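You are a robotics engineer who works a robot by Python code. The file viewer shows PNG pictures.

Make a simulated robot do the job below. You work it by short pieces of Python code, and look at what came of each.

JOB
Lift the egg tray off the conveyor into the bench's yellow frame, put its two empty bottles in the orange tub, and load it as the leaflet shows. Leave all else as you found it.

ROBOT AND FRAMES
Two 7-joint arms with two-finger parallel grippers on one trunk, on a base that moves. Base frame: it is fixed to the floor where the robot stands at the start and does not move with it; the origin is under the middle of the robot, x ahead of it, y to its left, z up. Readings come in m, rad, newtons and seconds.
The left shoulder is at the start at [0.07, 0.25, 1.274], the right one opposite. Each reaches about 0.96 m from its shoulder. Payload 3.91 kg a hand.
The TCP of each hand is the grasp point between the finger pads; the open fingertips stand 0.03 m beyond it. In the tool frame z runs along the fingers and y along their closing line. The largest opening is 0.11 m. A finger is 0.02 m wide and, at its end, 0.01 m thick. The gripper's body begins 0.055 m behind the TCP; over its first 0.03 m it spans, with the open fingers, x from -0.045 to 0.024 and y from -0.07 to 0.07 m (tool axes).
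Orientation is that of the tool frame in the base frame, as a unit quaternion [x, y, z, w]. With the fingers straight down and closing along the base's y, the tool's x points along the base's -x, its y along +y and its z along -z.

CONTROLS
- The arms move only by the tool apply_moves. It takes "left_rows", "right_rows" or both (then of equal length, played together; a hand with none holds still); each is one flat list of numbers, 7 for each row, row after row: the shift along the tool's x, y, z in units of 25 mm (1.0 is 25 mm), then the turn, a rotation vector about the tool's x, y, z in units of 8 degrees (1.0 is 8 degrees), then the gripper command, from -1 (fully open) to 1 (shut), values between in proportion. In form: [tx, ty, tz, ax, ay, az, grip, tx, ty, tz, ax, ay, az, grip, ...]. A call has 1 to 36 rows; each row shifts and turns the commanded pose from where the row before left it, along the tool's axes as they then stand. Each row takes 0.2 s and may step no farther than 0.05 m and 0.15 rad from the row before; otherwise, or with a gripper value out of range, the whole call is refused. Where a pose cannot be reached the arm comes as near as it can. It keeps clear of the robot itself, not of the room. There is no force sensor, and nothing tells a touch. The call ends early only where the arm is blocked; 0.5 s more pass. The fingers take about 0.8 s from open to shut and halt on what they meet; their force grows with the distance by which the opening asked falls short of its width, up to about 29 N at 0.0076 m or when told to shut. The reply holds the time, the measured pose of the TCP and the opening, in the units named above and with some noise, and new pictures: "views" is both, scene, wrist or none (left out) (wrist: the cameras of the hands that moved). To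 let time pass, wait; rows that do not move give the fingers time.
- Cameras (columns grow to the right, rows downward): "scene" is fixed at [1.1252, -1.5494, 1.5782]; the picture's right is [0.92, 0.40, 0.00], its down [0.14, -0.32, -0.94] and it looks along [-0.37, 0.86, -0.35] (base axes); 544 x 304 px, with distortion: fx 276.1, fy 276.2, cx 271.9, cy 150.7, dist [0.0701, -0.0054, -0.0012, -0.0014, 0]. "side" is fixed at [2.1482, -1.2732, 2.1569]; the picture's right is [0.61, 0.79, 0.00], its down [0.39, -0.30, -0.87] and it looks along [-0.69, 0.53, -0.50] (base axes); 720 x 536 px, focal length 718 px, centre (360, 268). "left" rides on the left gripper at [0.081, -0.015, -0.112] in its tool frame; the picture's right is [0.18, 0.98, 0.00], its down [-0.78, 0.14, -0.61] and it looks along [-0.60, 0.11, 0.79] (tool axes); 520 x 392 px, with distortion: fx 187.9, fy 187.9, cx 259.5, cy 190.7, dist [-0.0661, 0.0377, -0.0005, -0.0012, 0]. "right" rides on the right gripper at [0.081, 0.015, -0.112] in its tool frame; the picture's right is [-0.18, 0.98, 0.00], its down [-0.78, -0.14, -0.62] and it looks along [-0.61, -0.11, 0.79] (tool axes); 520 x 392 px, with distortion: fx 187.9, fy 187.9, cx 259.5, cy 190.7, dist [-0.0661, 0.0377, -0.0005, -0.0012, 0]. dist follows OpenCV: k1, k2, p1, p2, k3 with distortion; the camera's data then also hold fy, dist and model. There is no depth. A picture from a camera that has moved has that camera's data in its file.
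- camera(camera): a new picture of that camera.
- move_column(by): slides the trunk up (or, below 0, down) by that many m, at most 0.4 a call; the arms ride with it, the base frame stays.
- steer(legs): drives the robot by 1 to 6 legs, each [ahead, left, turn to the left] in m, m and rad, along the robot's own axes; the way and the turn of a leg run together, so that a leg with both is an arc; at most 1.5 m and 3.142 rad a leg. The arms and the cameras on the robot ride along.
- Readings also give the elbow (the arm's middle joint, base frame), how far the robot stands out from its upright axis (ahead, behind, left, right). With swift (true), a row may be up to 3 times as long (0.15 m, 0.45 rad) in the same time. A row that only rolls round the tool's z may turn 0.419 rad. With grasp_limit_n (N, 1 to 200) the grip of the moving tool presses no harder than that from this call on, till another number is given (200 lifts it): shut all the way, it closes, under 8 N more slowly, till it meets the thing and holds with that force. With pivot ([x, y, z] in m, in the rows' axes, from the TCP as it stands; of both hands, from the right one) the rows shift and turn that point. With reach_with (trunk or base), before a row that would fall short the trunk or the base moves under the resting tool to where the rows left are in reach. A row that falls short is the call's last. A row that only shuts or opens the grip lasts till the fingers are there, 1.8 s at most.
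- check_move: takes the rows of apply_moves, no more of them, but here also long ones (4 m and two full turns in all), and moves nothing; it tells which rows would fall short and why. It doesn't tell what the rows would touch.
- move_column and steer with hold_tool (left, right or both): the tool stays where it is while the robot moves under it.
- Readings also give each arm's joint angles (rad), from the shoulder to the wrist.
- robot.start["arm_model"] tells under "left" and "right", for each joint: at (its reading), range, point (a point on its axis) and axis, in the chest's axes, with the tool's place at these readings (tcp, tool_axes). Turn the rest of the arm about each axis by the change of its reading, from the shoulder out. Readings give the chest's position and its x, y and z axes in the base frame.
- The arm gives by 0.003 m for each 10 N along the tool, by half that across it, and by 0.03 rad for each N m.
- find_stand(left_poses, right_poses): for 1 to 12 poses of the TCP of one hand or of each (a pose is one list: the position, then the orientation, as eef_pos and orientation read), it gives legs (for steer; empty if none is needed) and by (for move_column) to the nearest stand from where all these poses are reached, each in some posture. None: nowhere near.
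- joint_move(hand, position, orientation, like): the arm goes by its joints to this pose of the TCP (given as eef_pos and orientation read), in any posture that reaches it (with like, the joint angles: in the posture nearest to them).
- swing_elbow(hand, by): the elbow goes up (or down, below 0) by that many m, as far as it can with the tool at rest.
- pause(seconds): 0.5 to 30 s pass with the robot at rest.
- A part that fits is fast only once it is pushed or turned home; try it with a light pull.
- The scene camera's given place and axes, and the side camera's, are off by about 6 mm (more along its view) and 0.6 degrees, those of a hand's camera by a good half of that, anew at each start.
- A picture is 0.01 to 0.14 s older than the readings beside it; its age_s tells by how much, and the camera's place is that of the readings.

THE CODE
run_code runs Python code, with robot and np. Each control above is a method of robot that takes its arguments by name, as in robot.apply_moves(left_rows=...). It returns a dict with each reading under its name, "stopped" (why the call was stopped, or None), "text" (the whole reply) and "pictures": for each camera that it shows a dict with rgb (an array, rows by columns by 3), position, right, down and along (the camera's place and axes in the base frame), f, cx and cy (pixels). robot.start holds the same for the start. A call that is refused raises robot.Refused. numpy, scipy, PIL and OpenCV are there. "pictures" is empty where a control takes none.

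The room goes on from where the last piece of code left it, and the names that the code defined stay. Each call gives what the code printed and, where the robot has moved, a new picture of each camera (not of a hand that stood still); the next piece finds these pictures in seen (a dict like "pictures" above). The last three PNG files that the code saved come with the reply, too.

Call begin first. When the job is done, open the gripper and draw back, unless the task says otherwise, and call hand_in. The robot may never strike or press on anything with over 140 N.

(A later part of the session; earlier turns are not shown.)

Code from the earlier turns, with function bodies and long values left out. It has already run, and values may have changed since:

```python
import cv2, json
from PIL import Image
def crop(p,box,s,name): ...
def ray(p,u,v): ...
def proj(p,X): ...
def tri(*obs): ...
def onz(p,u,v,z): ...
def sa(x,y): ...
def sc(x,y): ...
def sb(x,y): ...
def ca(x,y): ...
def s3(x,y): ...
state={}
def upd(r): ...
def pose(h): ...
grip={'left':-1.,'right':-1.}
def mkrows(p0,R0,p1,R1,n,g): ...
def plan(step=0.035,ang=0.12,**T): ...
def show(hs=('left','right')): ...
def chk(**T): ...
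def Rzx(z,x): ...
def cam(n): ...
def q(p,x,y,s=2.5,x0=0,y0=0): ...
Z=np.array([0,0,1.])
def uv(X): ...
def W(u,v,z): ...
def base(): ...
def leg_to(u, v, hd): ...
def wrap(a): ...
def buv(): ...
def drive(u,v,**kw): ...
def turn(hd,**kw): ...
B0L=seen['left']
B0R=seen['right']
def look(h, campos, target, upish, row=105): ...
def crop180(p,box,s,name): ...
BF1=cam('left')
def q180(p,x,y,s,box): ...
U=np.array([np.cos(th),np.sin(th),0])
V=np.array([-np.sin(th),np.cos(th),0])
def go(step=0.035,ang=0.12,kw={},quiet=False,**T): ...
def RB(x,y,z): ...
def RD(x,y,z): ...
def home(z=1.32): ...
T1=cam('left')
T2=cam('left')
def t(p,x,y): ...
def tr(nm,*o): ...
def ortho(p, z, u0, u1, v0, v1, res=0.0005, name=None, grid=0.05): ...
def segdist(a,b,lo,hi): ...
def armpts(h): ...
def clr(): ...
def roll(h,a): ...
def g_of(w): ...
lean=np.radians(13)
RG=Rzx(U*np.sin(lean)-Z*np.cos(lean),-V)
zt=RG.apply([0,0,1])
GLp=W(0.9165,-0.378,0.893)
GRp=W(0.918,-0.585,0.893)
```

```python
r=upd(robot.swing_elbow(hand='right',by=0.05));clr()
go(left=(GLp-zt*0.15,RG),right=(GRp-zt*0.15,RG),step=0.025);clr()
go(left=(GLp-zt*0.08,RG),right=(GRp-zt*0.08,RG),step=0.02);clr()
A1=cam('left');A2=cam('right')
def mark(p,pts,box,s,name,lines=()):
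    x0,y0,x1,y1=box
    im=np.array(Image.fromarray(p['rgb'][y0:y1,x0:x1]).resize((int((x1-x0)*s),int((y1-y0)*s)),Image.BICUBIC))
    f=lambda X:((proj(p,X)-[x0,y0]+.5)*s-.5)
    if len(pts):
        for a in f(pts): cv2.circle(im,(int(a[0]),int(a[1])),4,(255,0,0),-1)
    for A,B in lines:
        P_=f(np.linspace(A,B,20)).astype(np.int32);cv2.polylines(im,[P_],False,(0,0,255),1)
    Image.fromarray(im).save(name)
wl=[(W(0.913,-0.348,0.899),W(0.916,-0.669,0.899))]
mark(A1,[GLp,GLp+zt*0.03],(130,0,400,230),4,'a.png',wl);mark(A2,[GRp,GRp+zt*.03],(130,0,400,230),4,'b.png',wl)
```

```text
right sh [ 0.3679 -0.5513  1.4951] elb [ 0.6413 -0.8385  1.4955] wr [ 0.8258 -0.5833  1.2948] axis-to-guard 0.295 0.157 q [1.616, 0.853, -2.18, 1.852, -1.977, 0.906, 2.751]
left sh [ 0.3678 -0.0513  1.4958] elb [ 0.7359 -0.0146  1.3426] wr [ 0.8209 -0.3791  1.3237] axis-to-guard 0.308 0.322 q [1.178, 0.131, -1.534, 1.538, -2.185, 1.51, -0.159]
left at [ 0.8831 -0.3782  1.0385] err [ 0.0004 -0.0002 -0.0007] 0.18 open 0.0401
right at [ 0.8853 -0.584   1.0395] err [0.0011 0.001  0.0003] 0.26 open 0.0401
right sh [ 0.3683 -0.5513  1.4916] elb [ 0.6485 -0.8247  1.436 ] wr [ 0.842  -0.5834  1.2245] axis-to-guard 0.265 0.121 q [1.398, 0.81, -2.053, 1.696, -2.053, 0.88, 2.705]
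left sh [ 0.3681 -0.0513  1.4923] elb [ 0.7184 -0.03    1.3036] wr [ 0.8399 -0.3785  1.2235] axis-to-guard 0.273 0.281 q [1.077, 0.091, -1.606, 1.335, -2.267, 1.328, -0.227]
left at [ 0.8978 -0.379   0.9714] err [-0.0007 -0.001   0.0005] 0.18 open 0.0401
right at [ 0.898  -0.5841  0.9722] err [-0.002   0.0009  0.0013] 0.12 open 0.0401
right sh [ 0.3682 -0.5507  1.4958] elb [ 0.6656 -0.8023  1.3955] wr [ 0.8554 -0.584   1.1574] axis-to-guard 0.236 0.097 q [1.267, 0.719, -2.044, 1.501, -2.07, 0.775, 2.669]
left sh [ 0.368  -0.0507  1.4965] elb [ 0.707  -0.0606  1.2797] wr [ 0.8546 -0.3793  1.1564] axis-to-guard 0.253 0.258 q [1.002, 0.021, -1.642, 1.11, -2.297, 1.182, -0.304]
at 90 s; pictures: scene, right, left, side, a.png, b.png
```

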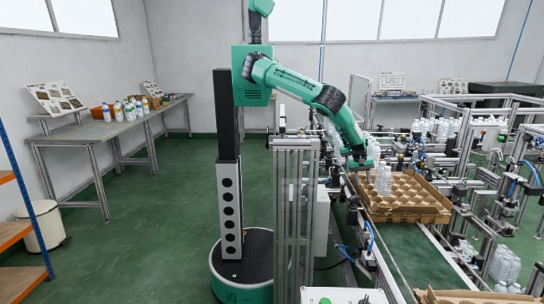

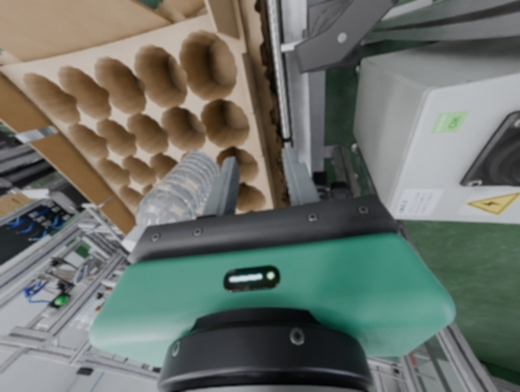

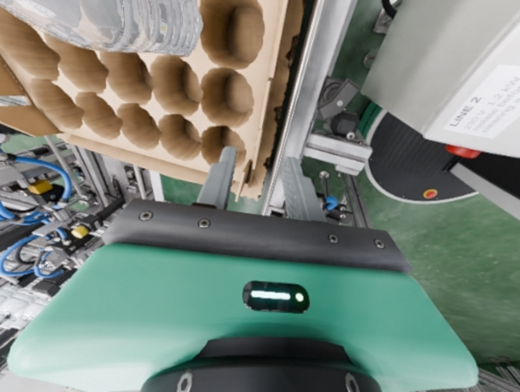

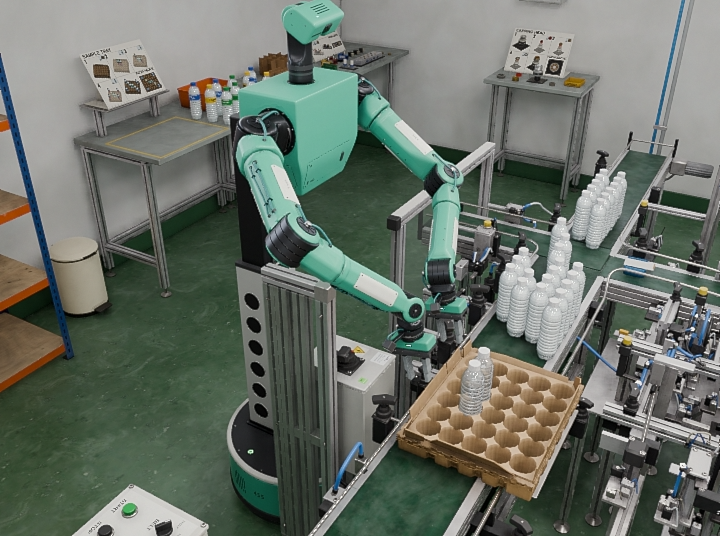

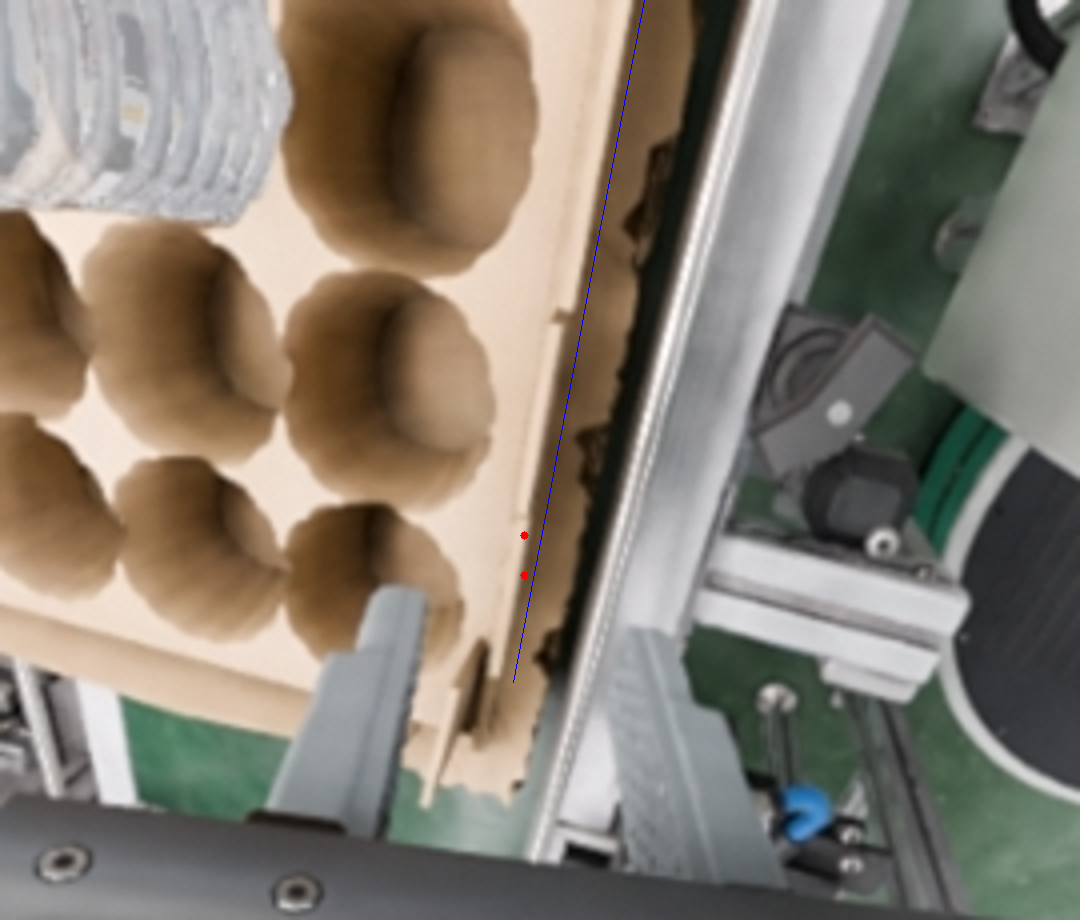

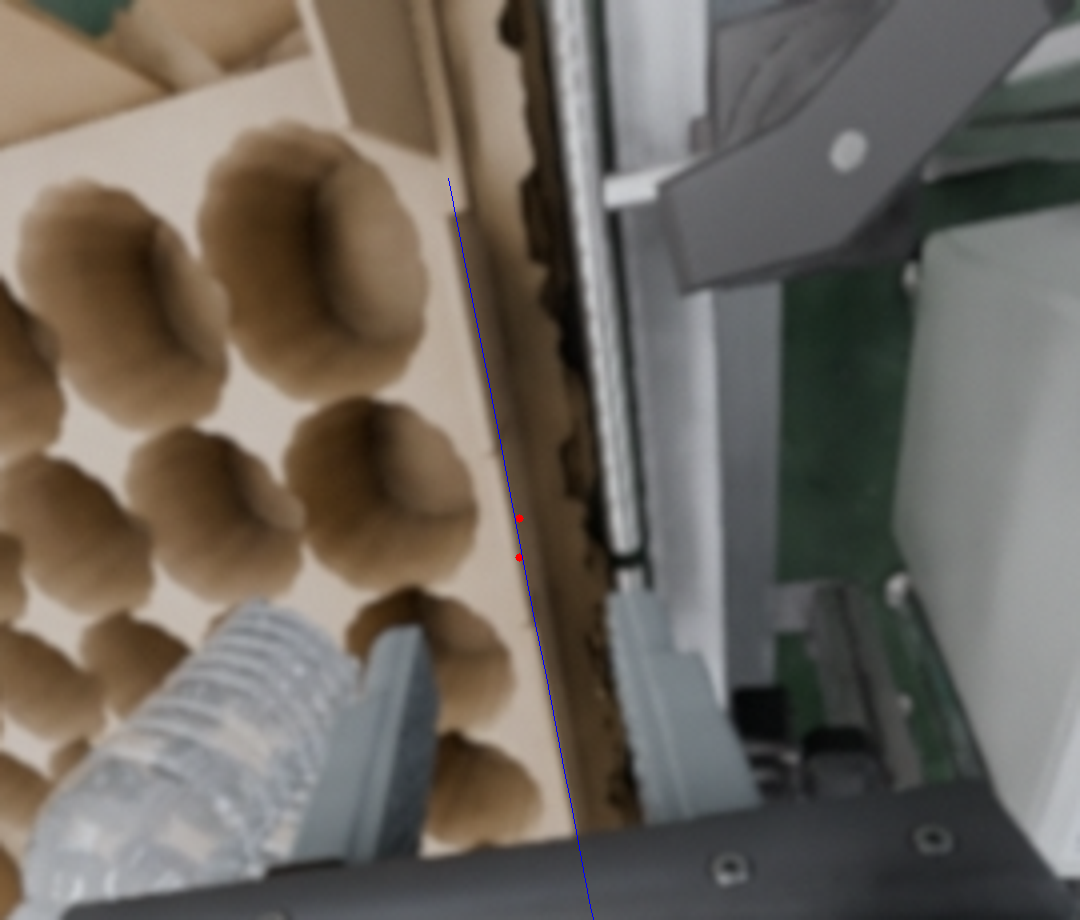

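```python
GLp=W(0.9195,-0.378,0.894);GRp=W(0.9195,-0.58,0.894)
r=upd(robot.swing_elbow(hand='right',by=0.06));clr()
grip['left']=grip['right']=g_of(0.028)
go(left=(GLp-zt*0.045,RG),right=(GRp-zt*0.045,RG),step=0.012);clr()
A1=cam('left');A2=cam('right')
mark(A1,[GLp,GLp+zt*0.03],(130,0,400,230),4,'a.png');mark(A2,[GRp,GRp+zt*.03],(130,0,400,230),4,'b.png')
```

```text
right sh [ 0.3686 -0.5509  1.4945] elb [ 0.7053 -0.7593  1.4519] wr [ 0.8551 -0.5841  1.1568] axis-to-guard 0.268 0.119 q [1.487, 0.583, -2.433, 1.503, -1.962, 0.56, 2.834]
left sh [ 0.3684 -0.0509  1.4951] elb [ 0.7051 -0.0612  1.2815] wr [ 0.8541 -0.3794  1.1562] axis-to-guard 0.254 0.258 q [1.004, 0.023, -1.642, 1.115, -2.297, 1.185, -0.302]
left at [ 0.9102 -0.3776  0.9373] err [ 0.0008  0.0004 -0.0005] 0.3 open 0.028
right at [ 0.9107 -0.5813  0.9387] err [ 0.0014 -0.0013  0.0009] 0.16 open 0.0283
right sh [ 0.3684 -0.5516  1.4958] elb [ 0.7071 -0.7484  1.4159] wr [ 0.8683 -0.5816  1.1239] axis-to-guard 0.235 0.111 q [1.374, 0.56, -2.347, 1.379, -1.944, 0.56, 2.752]
left sh [ 0.3683 -0.0515  1.4964] elb [ 0.6948 -0.0753  1.2665] wr [ 0.8675 -0.3766  1.1224] axis-to-guard 0.240 0.243 q [0.967, -0.021, -1.648, 0.97, -2.292, 1.098, -0.367]
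at 93 s; pictures: scene, right, left, side, a.png, b.png
```

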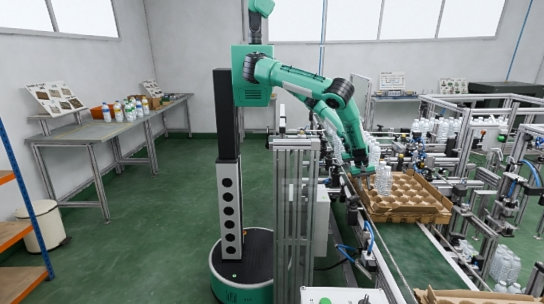

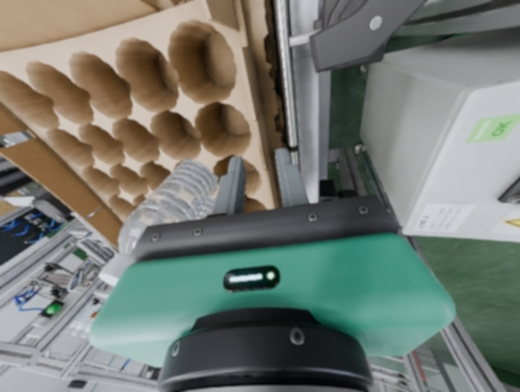

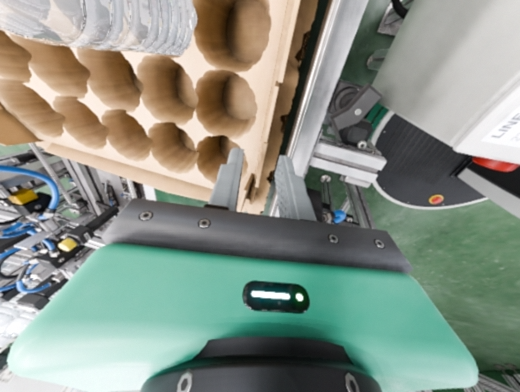

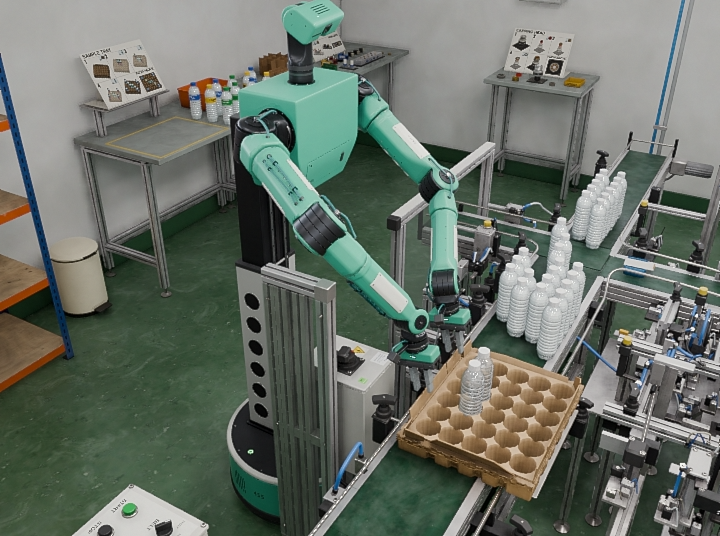

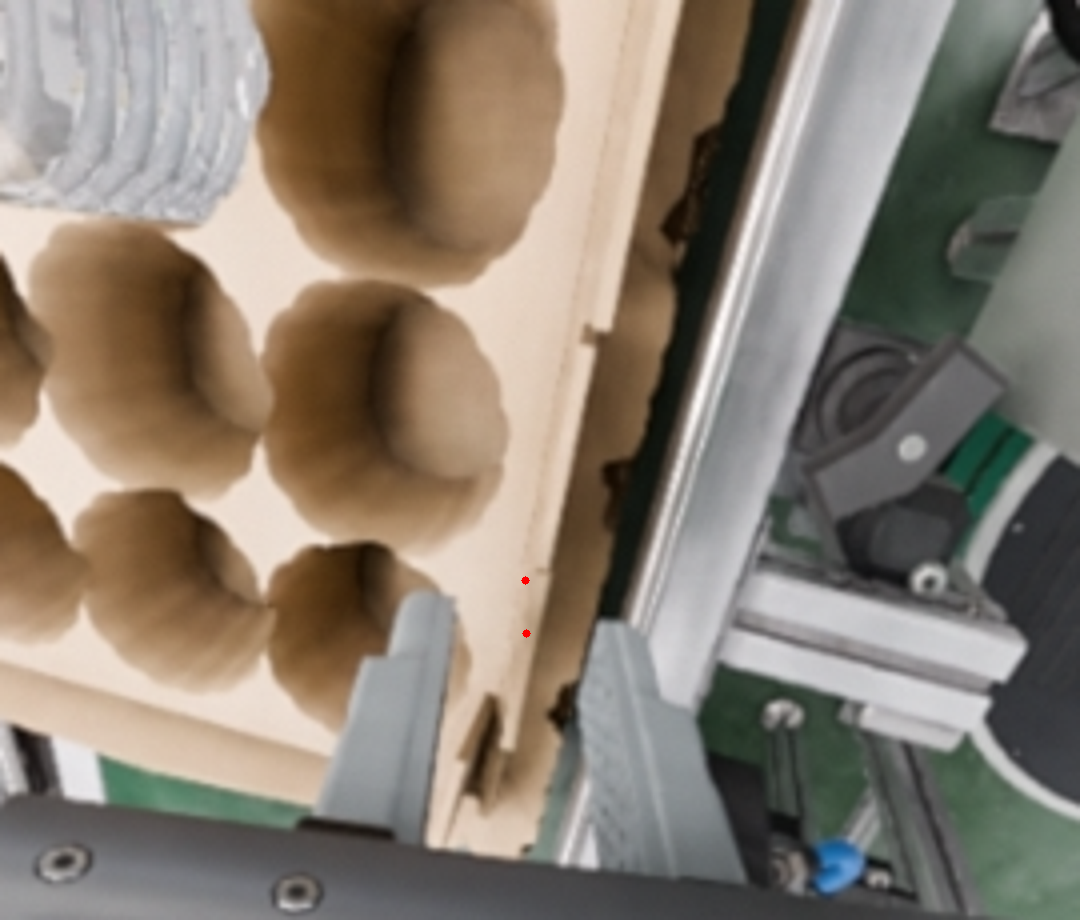

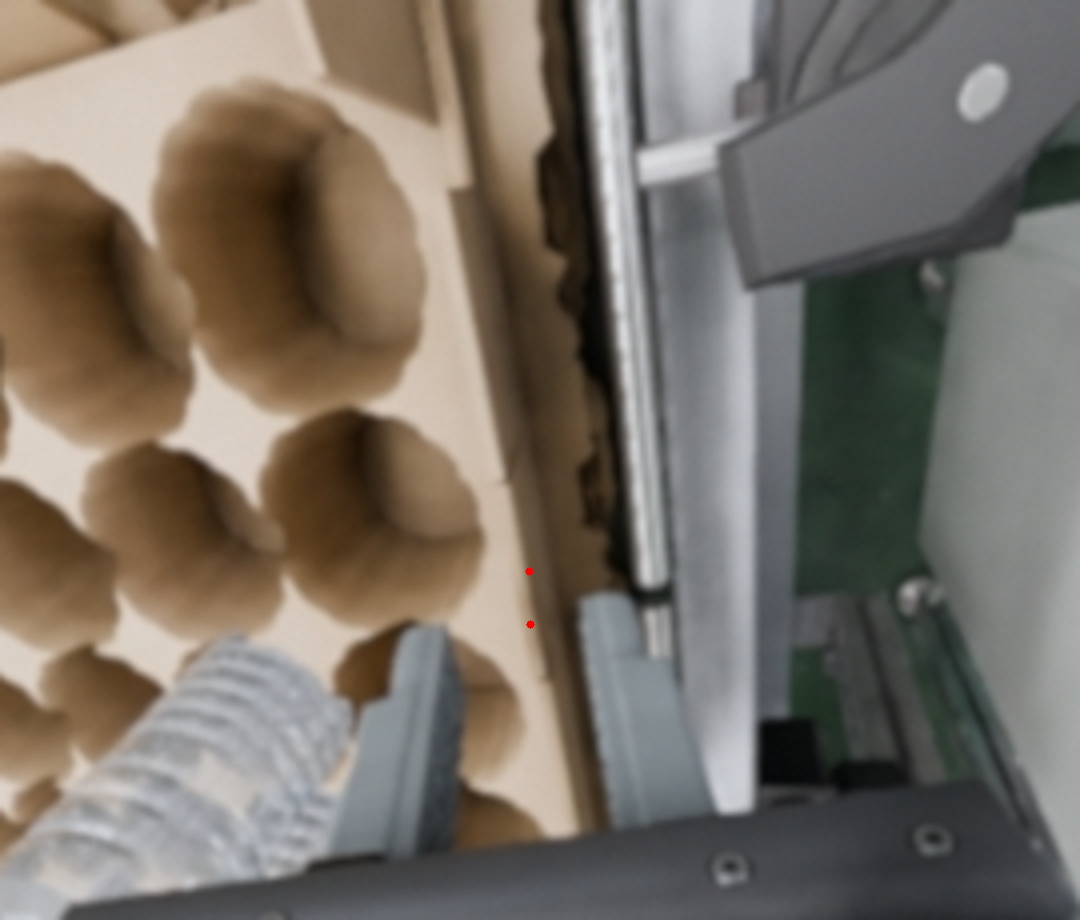

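```python
GLp=W(0.919,-0.378,0.893);GRp=W(0.919,-0.58,0.893)
go(left=(GLp,RG),right=(GRp,RG),step=0.008);clr()
A1=cam('left');A2=cam('right');S0=cam('side')
def setgrip(kw={},n=1,**G):
    for h in G: grip[h]=G[h]
    r=upd(robot.apply_moves(**{h+'_rows':[0,0,0,0,0,0,grip[h]]*n for h in G},**kw))
    for h in G: print(h,'open',state[h+'_opening'],uv(pose(h)[0]))
    return r
setgrip(left=g_of(0.01),right=g_of(0.01))
setgrip(left=1.,right=1.,n=3)
A3=cam('left');A4=cam('right');S1=cam('side')
def pair(ps,box,s,name,flip=False):
    x0,y0,x1,y1=box
    a=np.hstack([(p['rgb'][y0:y1,x0:x1][::-1,::-1] if flip else p['rgb'][y0:y1,x0:x1]) for p in ps])
    Image.fromarray(a).resize((int(a.shape[1]*s),int(a.shape[0]*s)),Image.BICUBIC).save(name)
pair([A1,A3],(160,0,360,220),3.5,'a.png');pair([A2,A4],(160,0,360,220),3.5,'b.png');pair([S0,S1],(380,320,600,510),3.2,'c.png')
```

```text
left at [ 0.9178 -0.3767  0.8935] err [-0.0012  0.0013  0.0005] 0.24 open 0.028
right at [ 0.9183 -0.5805  0.8919] err [-0.0007 -0.0005 -0.0011] 0.41 open 0.0283
right sh [ 0.3687 -0.5505  1.4934] elb [ 0.6862 -0.7475  1.3528] wr [ 0.8765 -0.5807  1.0772] axis-to-guard 0.179 0.079 q [1.183, 0.562, -2.129, 1.225, -1.974, 0.614, 2.613]
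left sh [ 0.3686 -0.0505  1.494 ] elb [ 0.6801 -0.1074  1.2515] wr [ 0.8753 -0.3761  1.0787] axis-to-guard 0.230 0.232 q [0.918, -0.096, -1.655, 0.77, -2.278, 0.998, -0.452]
left open 0.0104 [ 0.9181 -0.3774  0.8933]
right open 0.0101 [ 0.9178 -0.5808  0.892 ]
left open 0.0027 [ 0.918  -0.3774  0.8933]
right open 0.0031 [ 0.9179 -0.5792  0.8932]
at 96 s; pictures: scene, right, left, side, a.png, b.png, c.png
```

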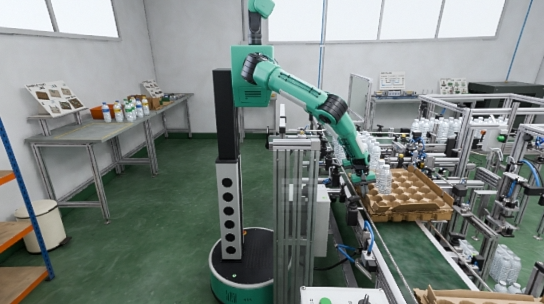

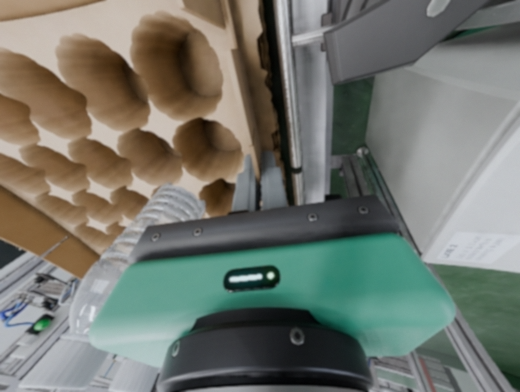

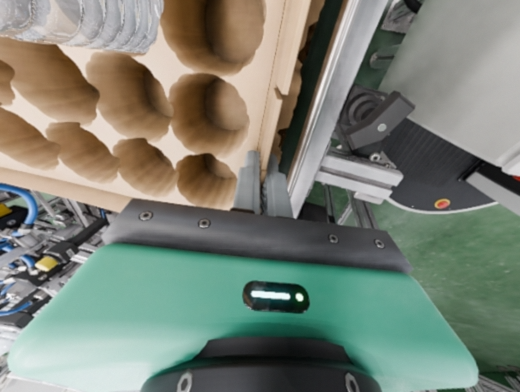

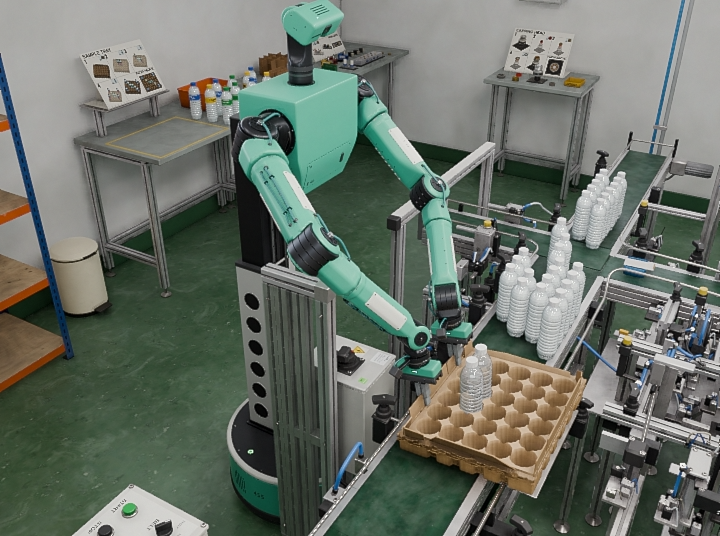

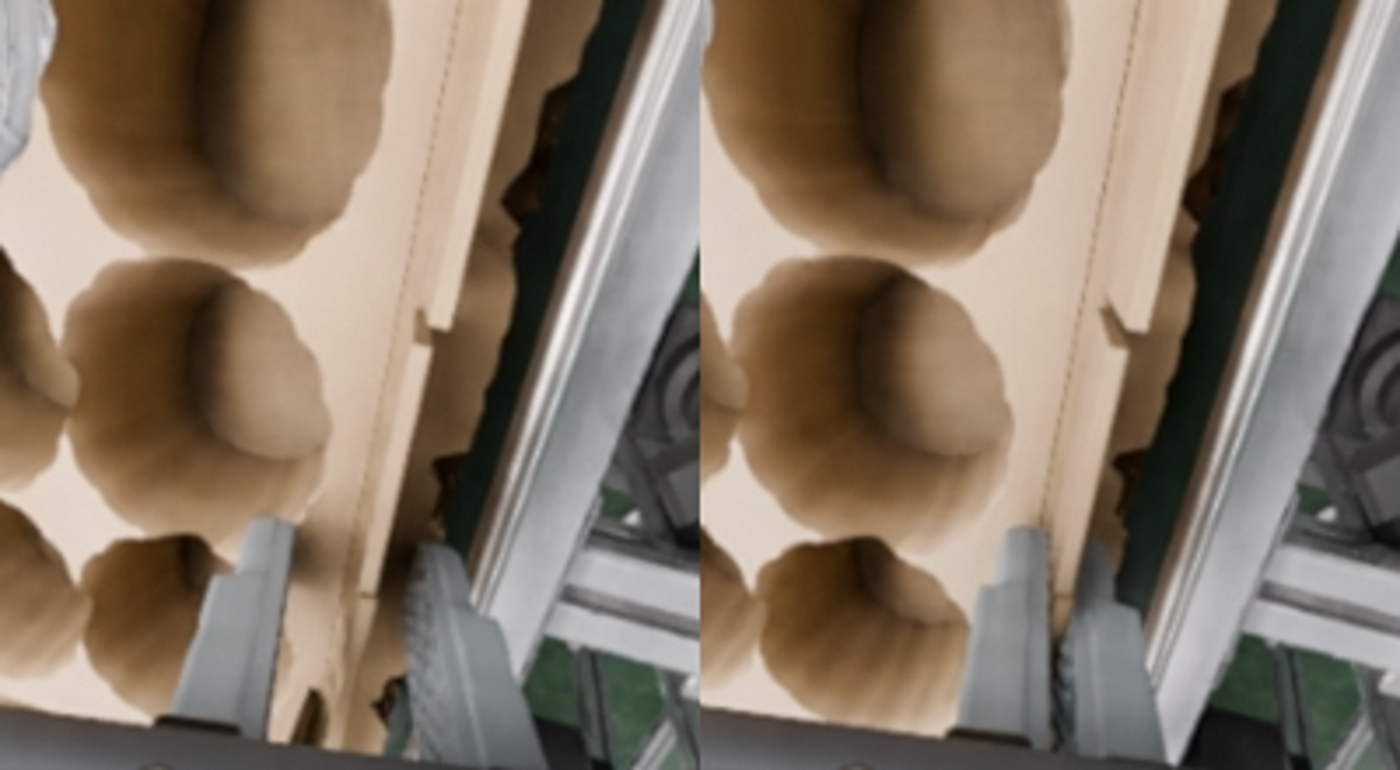

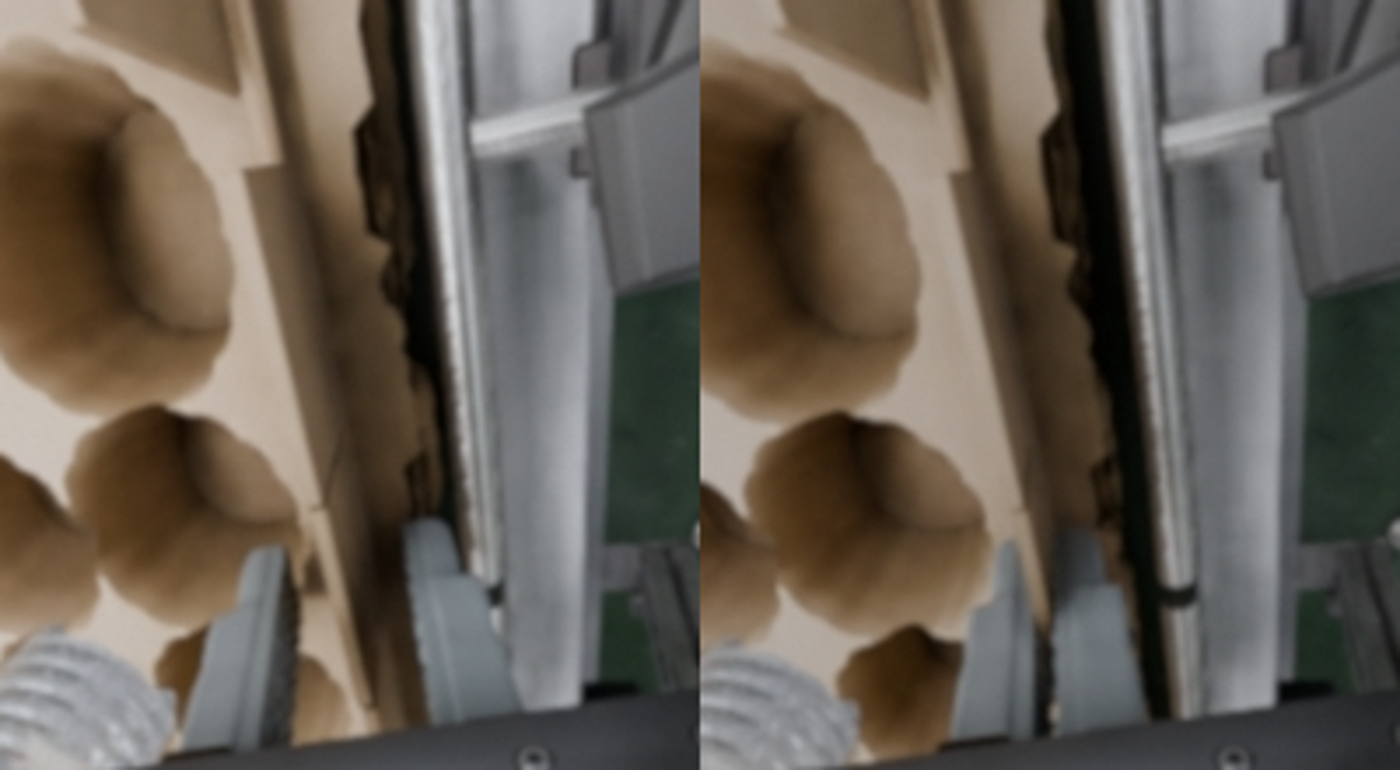

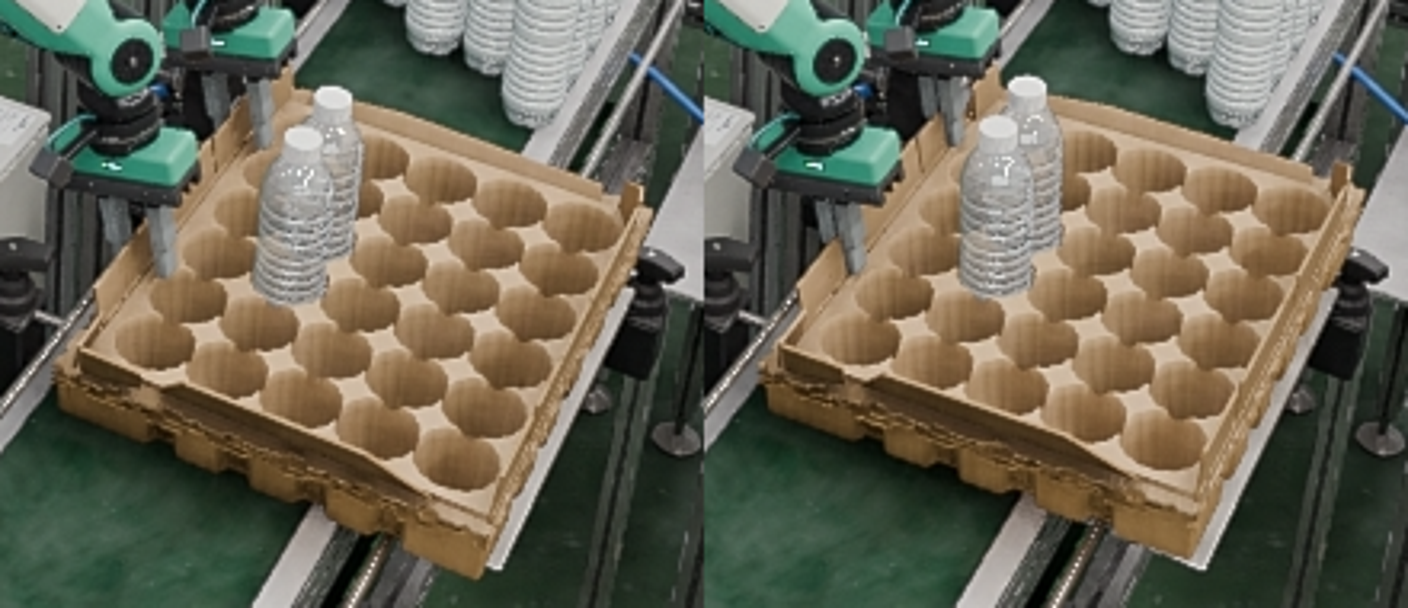

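```python
HOLD={h:(pose(h)[0],RG) for h in ('left','right')}
def both(d=(0,0,0),rot=None,about=None,step=0.012,ang=0.03,**kw):
    T={}
    for h in HOLD:
        p,R=HOLD[h]
        if rot is not None:
            p=about+rot.apply(p-about);R=rot*R
        T[h]=(p+np.array(d),R)
    HOLD.update(T)
    return go(step=step,ang=ang,**T,**kw)
both(Z*0.04,step=0.006);clr()
S2=cam('side');C2=cam('scene')
pair([S1,S2],(380,300,600,510),3.2,'c.png');crop(C2,(330,120,480,240),6,'b.png')
```

```text
left at [ 0.9181 -0.3755  0.9332] err [ 0.0001  0.002  -0.0001] 0.31 open 0.0027
right at [ 0.9165 -0.5789  0.9323] err [-0.0014  0.0003 -0.0009] 0.32 open 0.0031
right sh [ 0.3688 -0.5506  1.4946] elb [ 0.6735 -0.7718  1.3721] wr [ 0.8746 -0.5791  1.1176] axis-to-guard 0.207 0.089 q [1.211, 0.635, -2.051, 1.34, -2.018, 0.709, 2.615]
left sh [ 0.3686 -0.0506  1.4952] elb [ 0.6951 -0.0835  1.2686] wr [ 0.8764 -0.3752  1.1185] axis-to-guard 0.243 0.247 q [0.969, -0.038, -1.646, 0.92, -2.272, 1.086, -0.4]
at 98 s; pictures: scene, right, left, side, c.png, b.png
```

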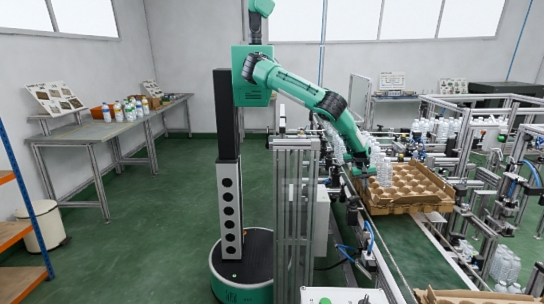

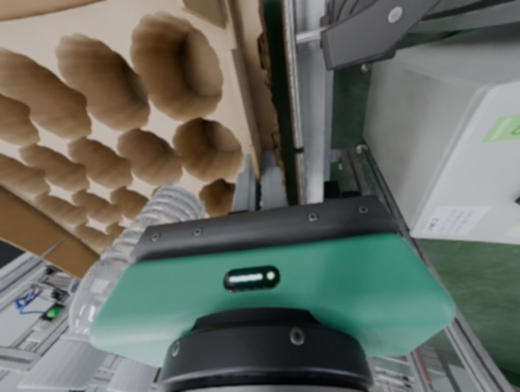

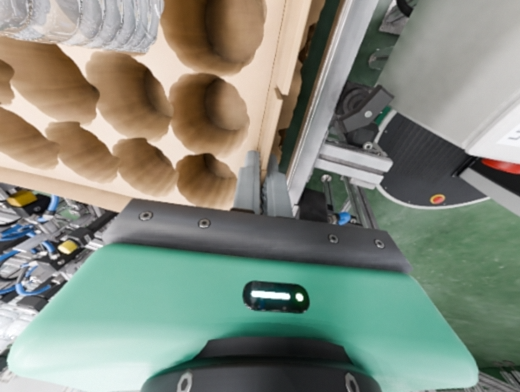

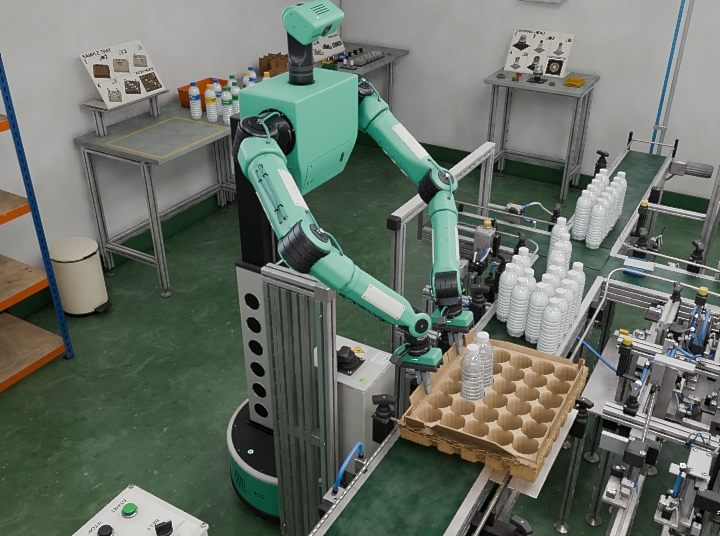

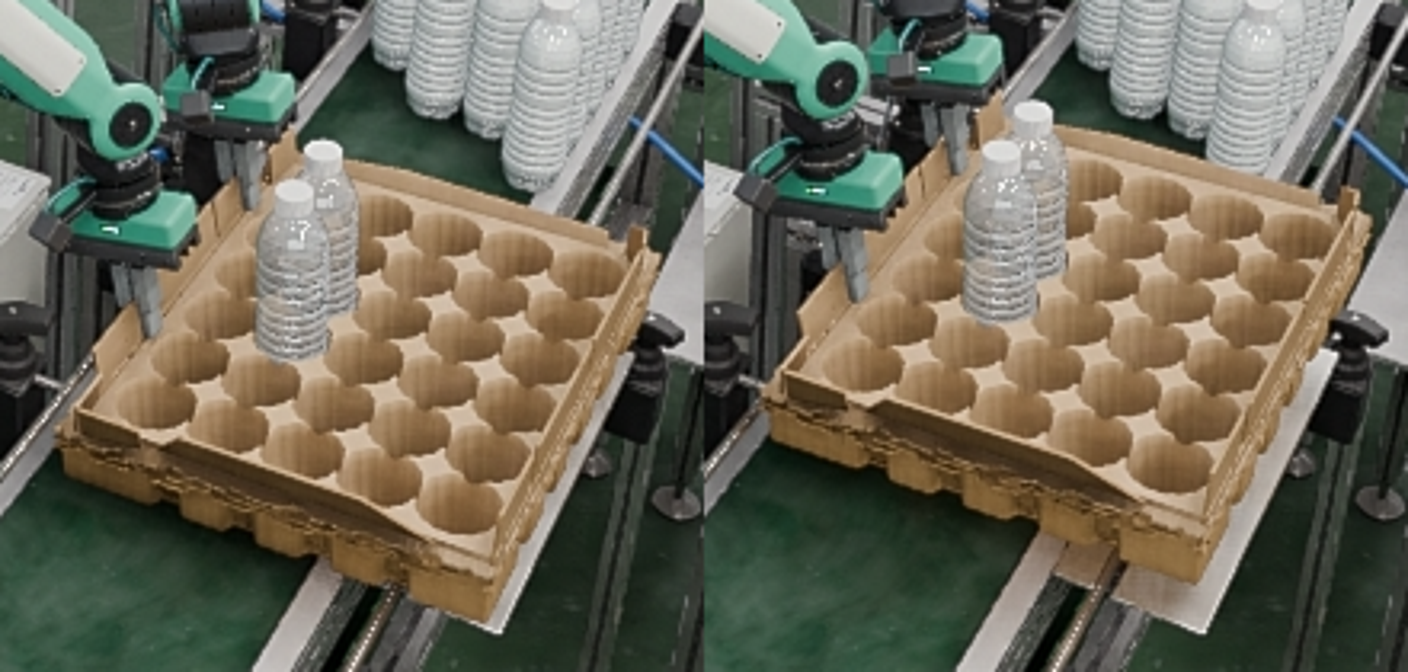

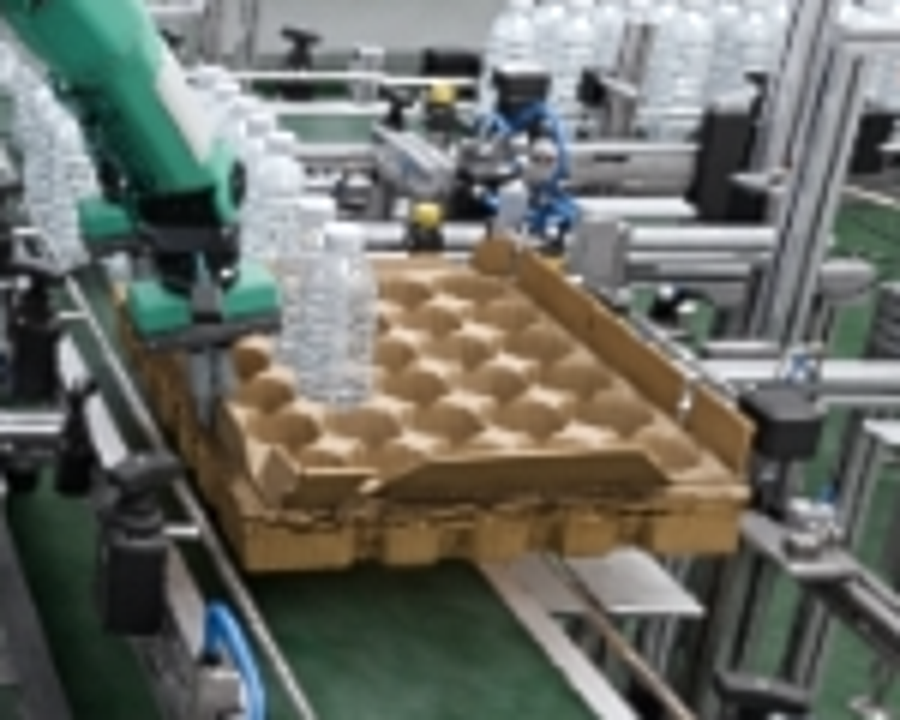

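```python
chk(**{h:(HOLD[h][0]+Z*0.45,HOLD[h][1]) for h in HOLD})
both(Z*0.22,step=0.012);clr()
```

```text
every row is in reach
left at [ 0.9168 -0.378   1.1548] err [-0.0012 -0.0005  0.0015] 0.55 open 0.0027
right at [ 0.9164 -0.5825  1.1531] err [-0.0015 -0.0033 -0.0001] 0.43 open 0.0031
right sh [ 0.3694 -0.5504  1.4953] elb [ 0.6446 -0.8426  1.4852] wr [ 0.8724 -0.5824  1.3379] axis-to-guard 0.292 0.209 q [1.553, 0.855, -1.958, 1.747, -1.873, 1.044, 2.574]
left sh [ 0.3692 -0.0504  1.4961] elb [ 0.7434 -0.0286  1.3645] wr [ 0.8728 -0.3785  1.3396] axis-to-guard 0.325 0.344 q [1.227, 0.103, -1.511, 1.393, -2.14, 1.468, -0.264]
at 102 s; pictures: scene, right, left, side
```

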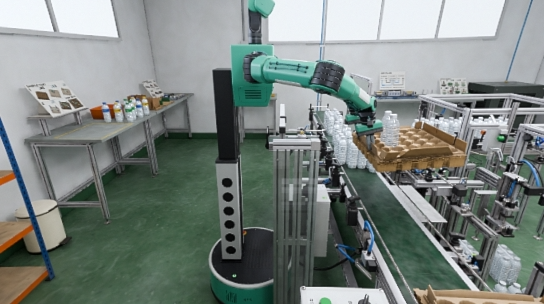

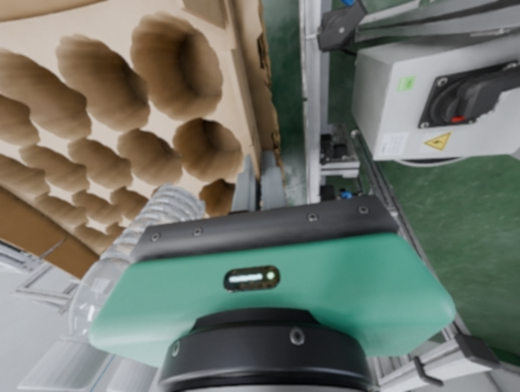

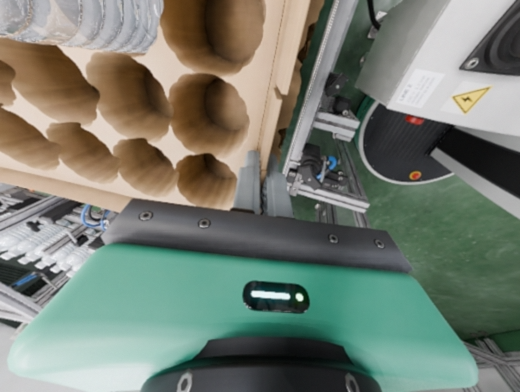

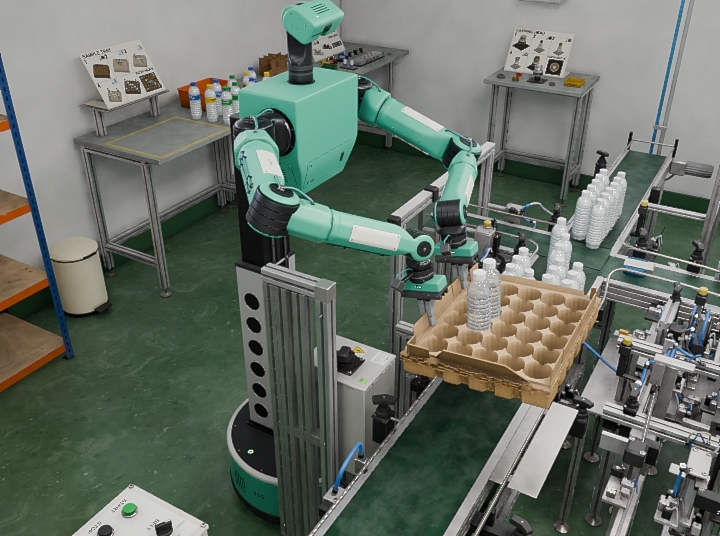

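```python
both(Z*0.22,step=0.012)
d=V*0.18-U*0.12
chk(**{h:(HOLD[h][0]+d,HOLD[h][1]) for h in HOLD})
both(d,step=0.012);clr()
```

```text
left at [ 0.9161 -0.377   1.3735] err [-0.0019  0.0004  0.0002] 0.31 open 0.0027
right at [ 0.9173 -0.5794  1.374 ] err [-0.0006 -0.0002  0.0008] 0.48 open 0.0031
every row is in reach
left at [ 0.7975 -0.1922  1.3749] err [-0.0005  0.0052  0.0016] 0.34 open 0.0027
right at [ 0.7962 -0.3956  1.3737] err [-0.0017  0.0036  0.0005] 0.46 open 0.0031
right sh [ 0.3661 -0.546   1.4945] elb [ 0.6416 -0.7036  1.7422] wr [ 0.7539 -0.3965  1.5589] axis-to-guard 0.311 0.418 q [2.337, 0.436, -2.251, 2.108, -1.318, 0.974, 3.004]
left sh [ 0.3659 -0.046   1.4937] elb [0.7063 0.1673 1.485 ] wr [ 0.7544 -0.1919  1.5599] axis-to-guard 0.394 0.428 q [1.539, 0.614, -1.344, 2.11, -1.719, 1.742, -0.119]
at 111 s; pictures: scene, right, left, side
```

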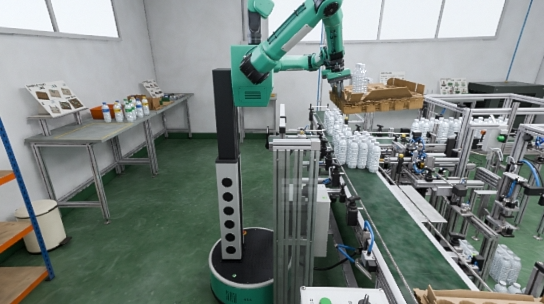

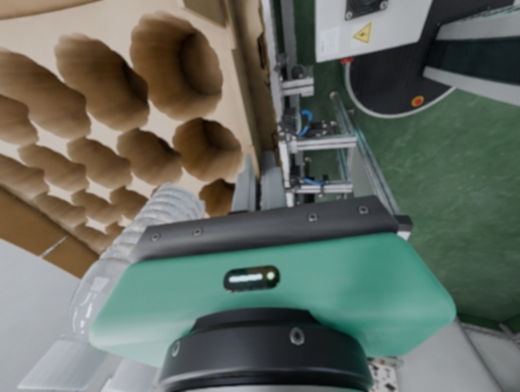

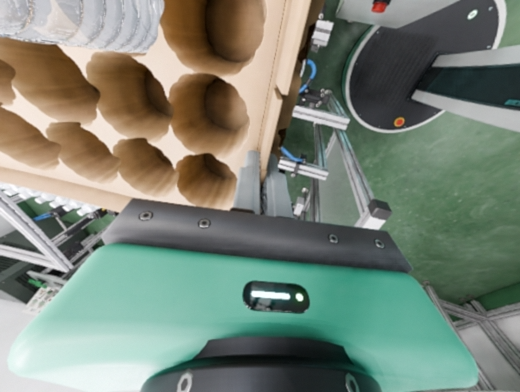

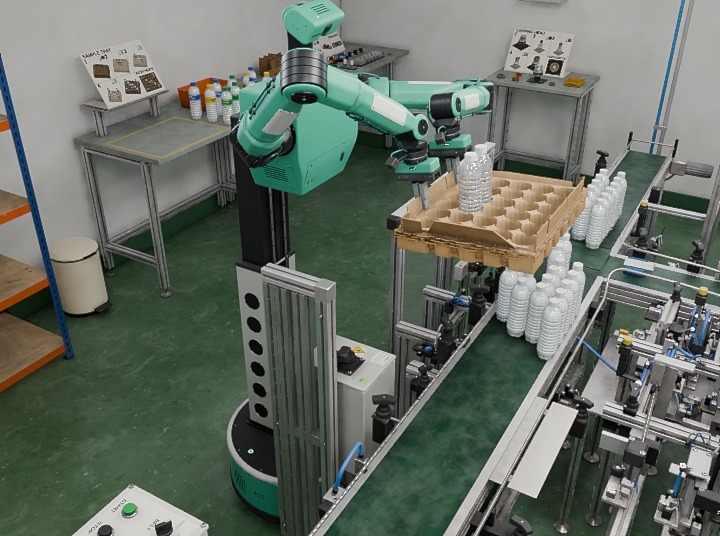

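```python
drive(-0.25,-0.30);drive(-0.30,0.45)
print(state['left_opening'],state['right_opening'])
turn(90)
```

```text
drive None [-0.2667 -0.3025  0.2432]
drive None [-0.3035  0.4425  1.3318]
0.0027 0.0031
turn None [-0.3071  0.443  88.9944]
at 122 s; pictures: scene, right, left, side
```

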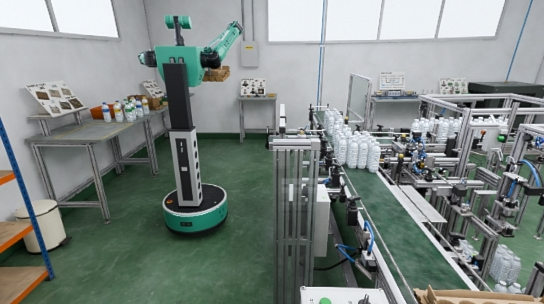

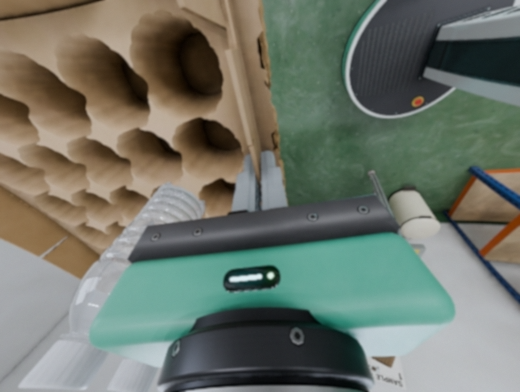

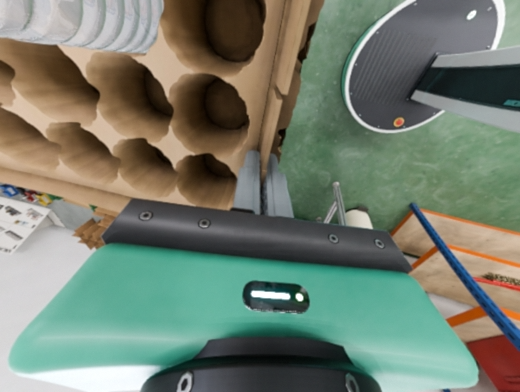

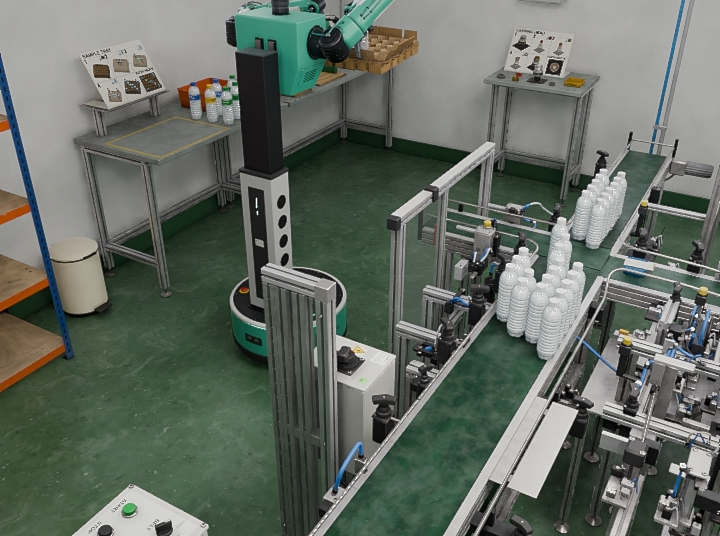

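```python
turn(180)
for z in (0.84,):
    a=ortho(B0L,z,-0.98,-1.52,1.02,0.36,res=0.001);b=ortho(BF1,z,-0.98,-1.52,1.02,0.36,res=0.001);c=ortho(B0R,z,-0.98,-1.52,1.02,0.36,res=0.001)
    Image.fromarray(np.hstack([a,b])).save('a.png');Image.fromarray(c).save('b.png')
```

```text
turn None [  -0.3058    0.444  -178.5196]
at 127 s; pictures: scene, right, left, side, a.png, b.png
```

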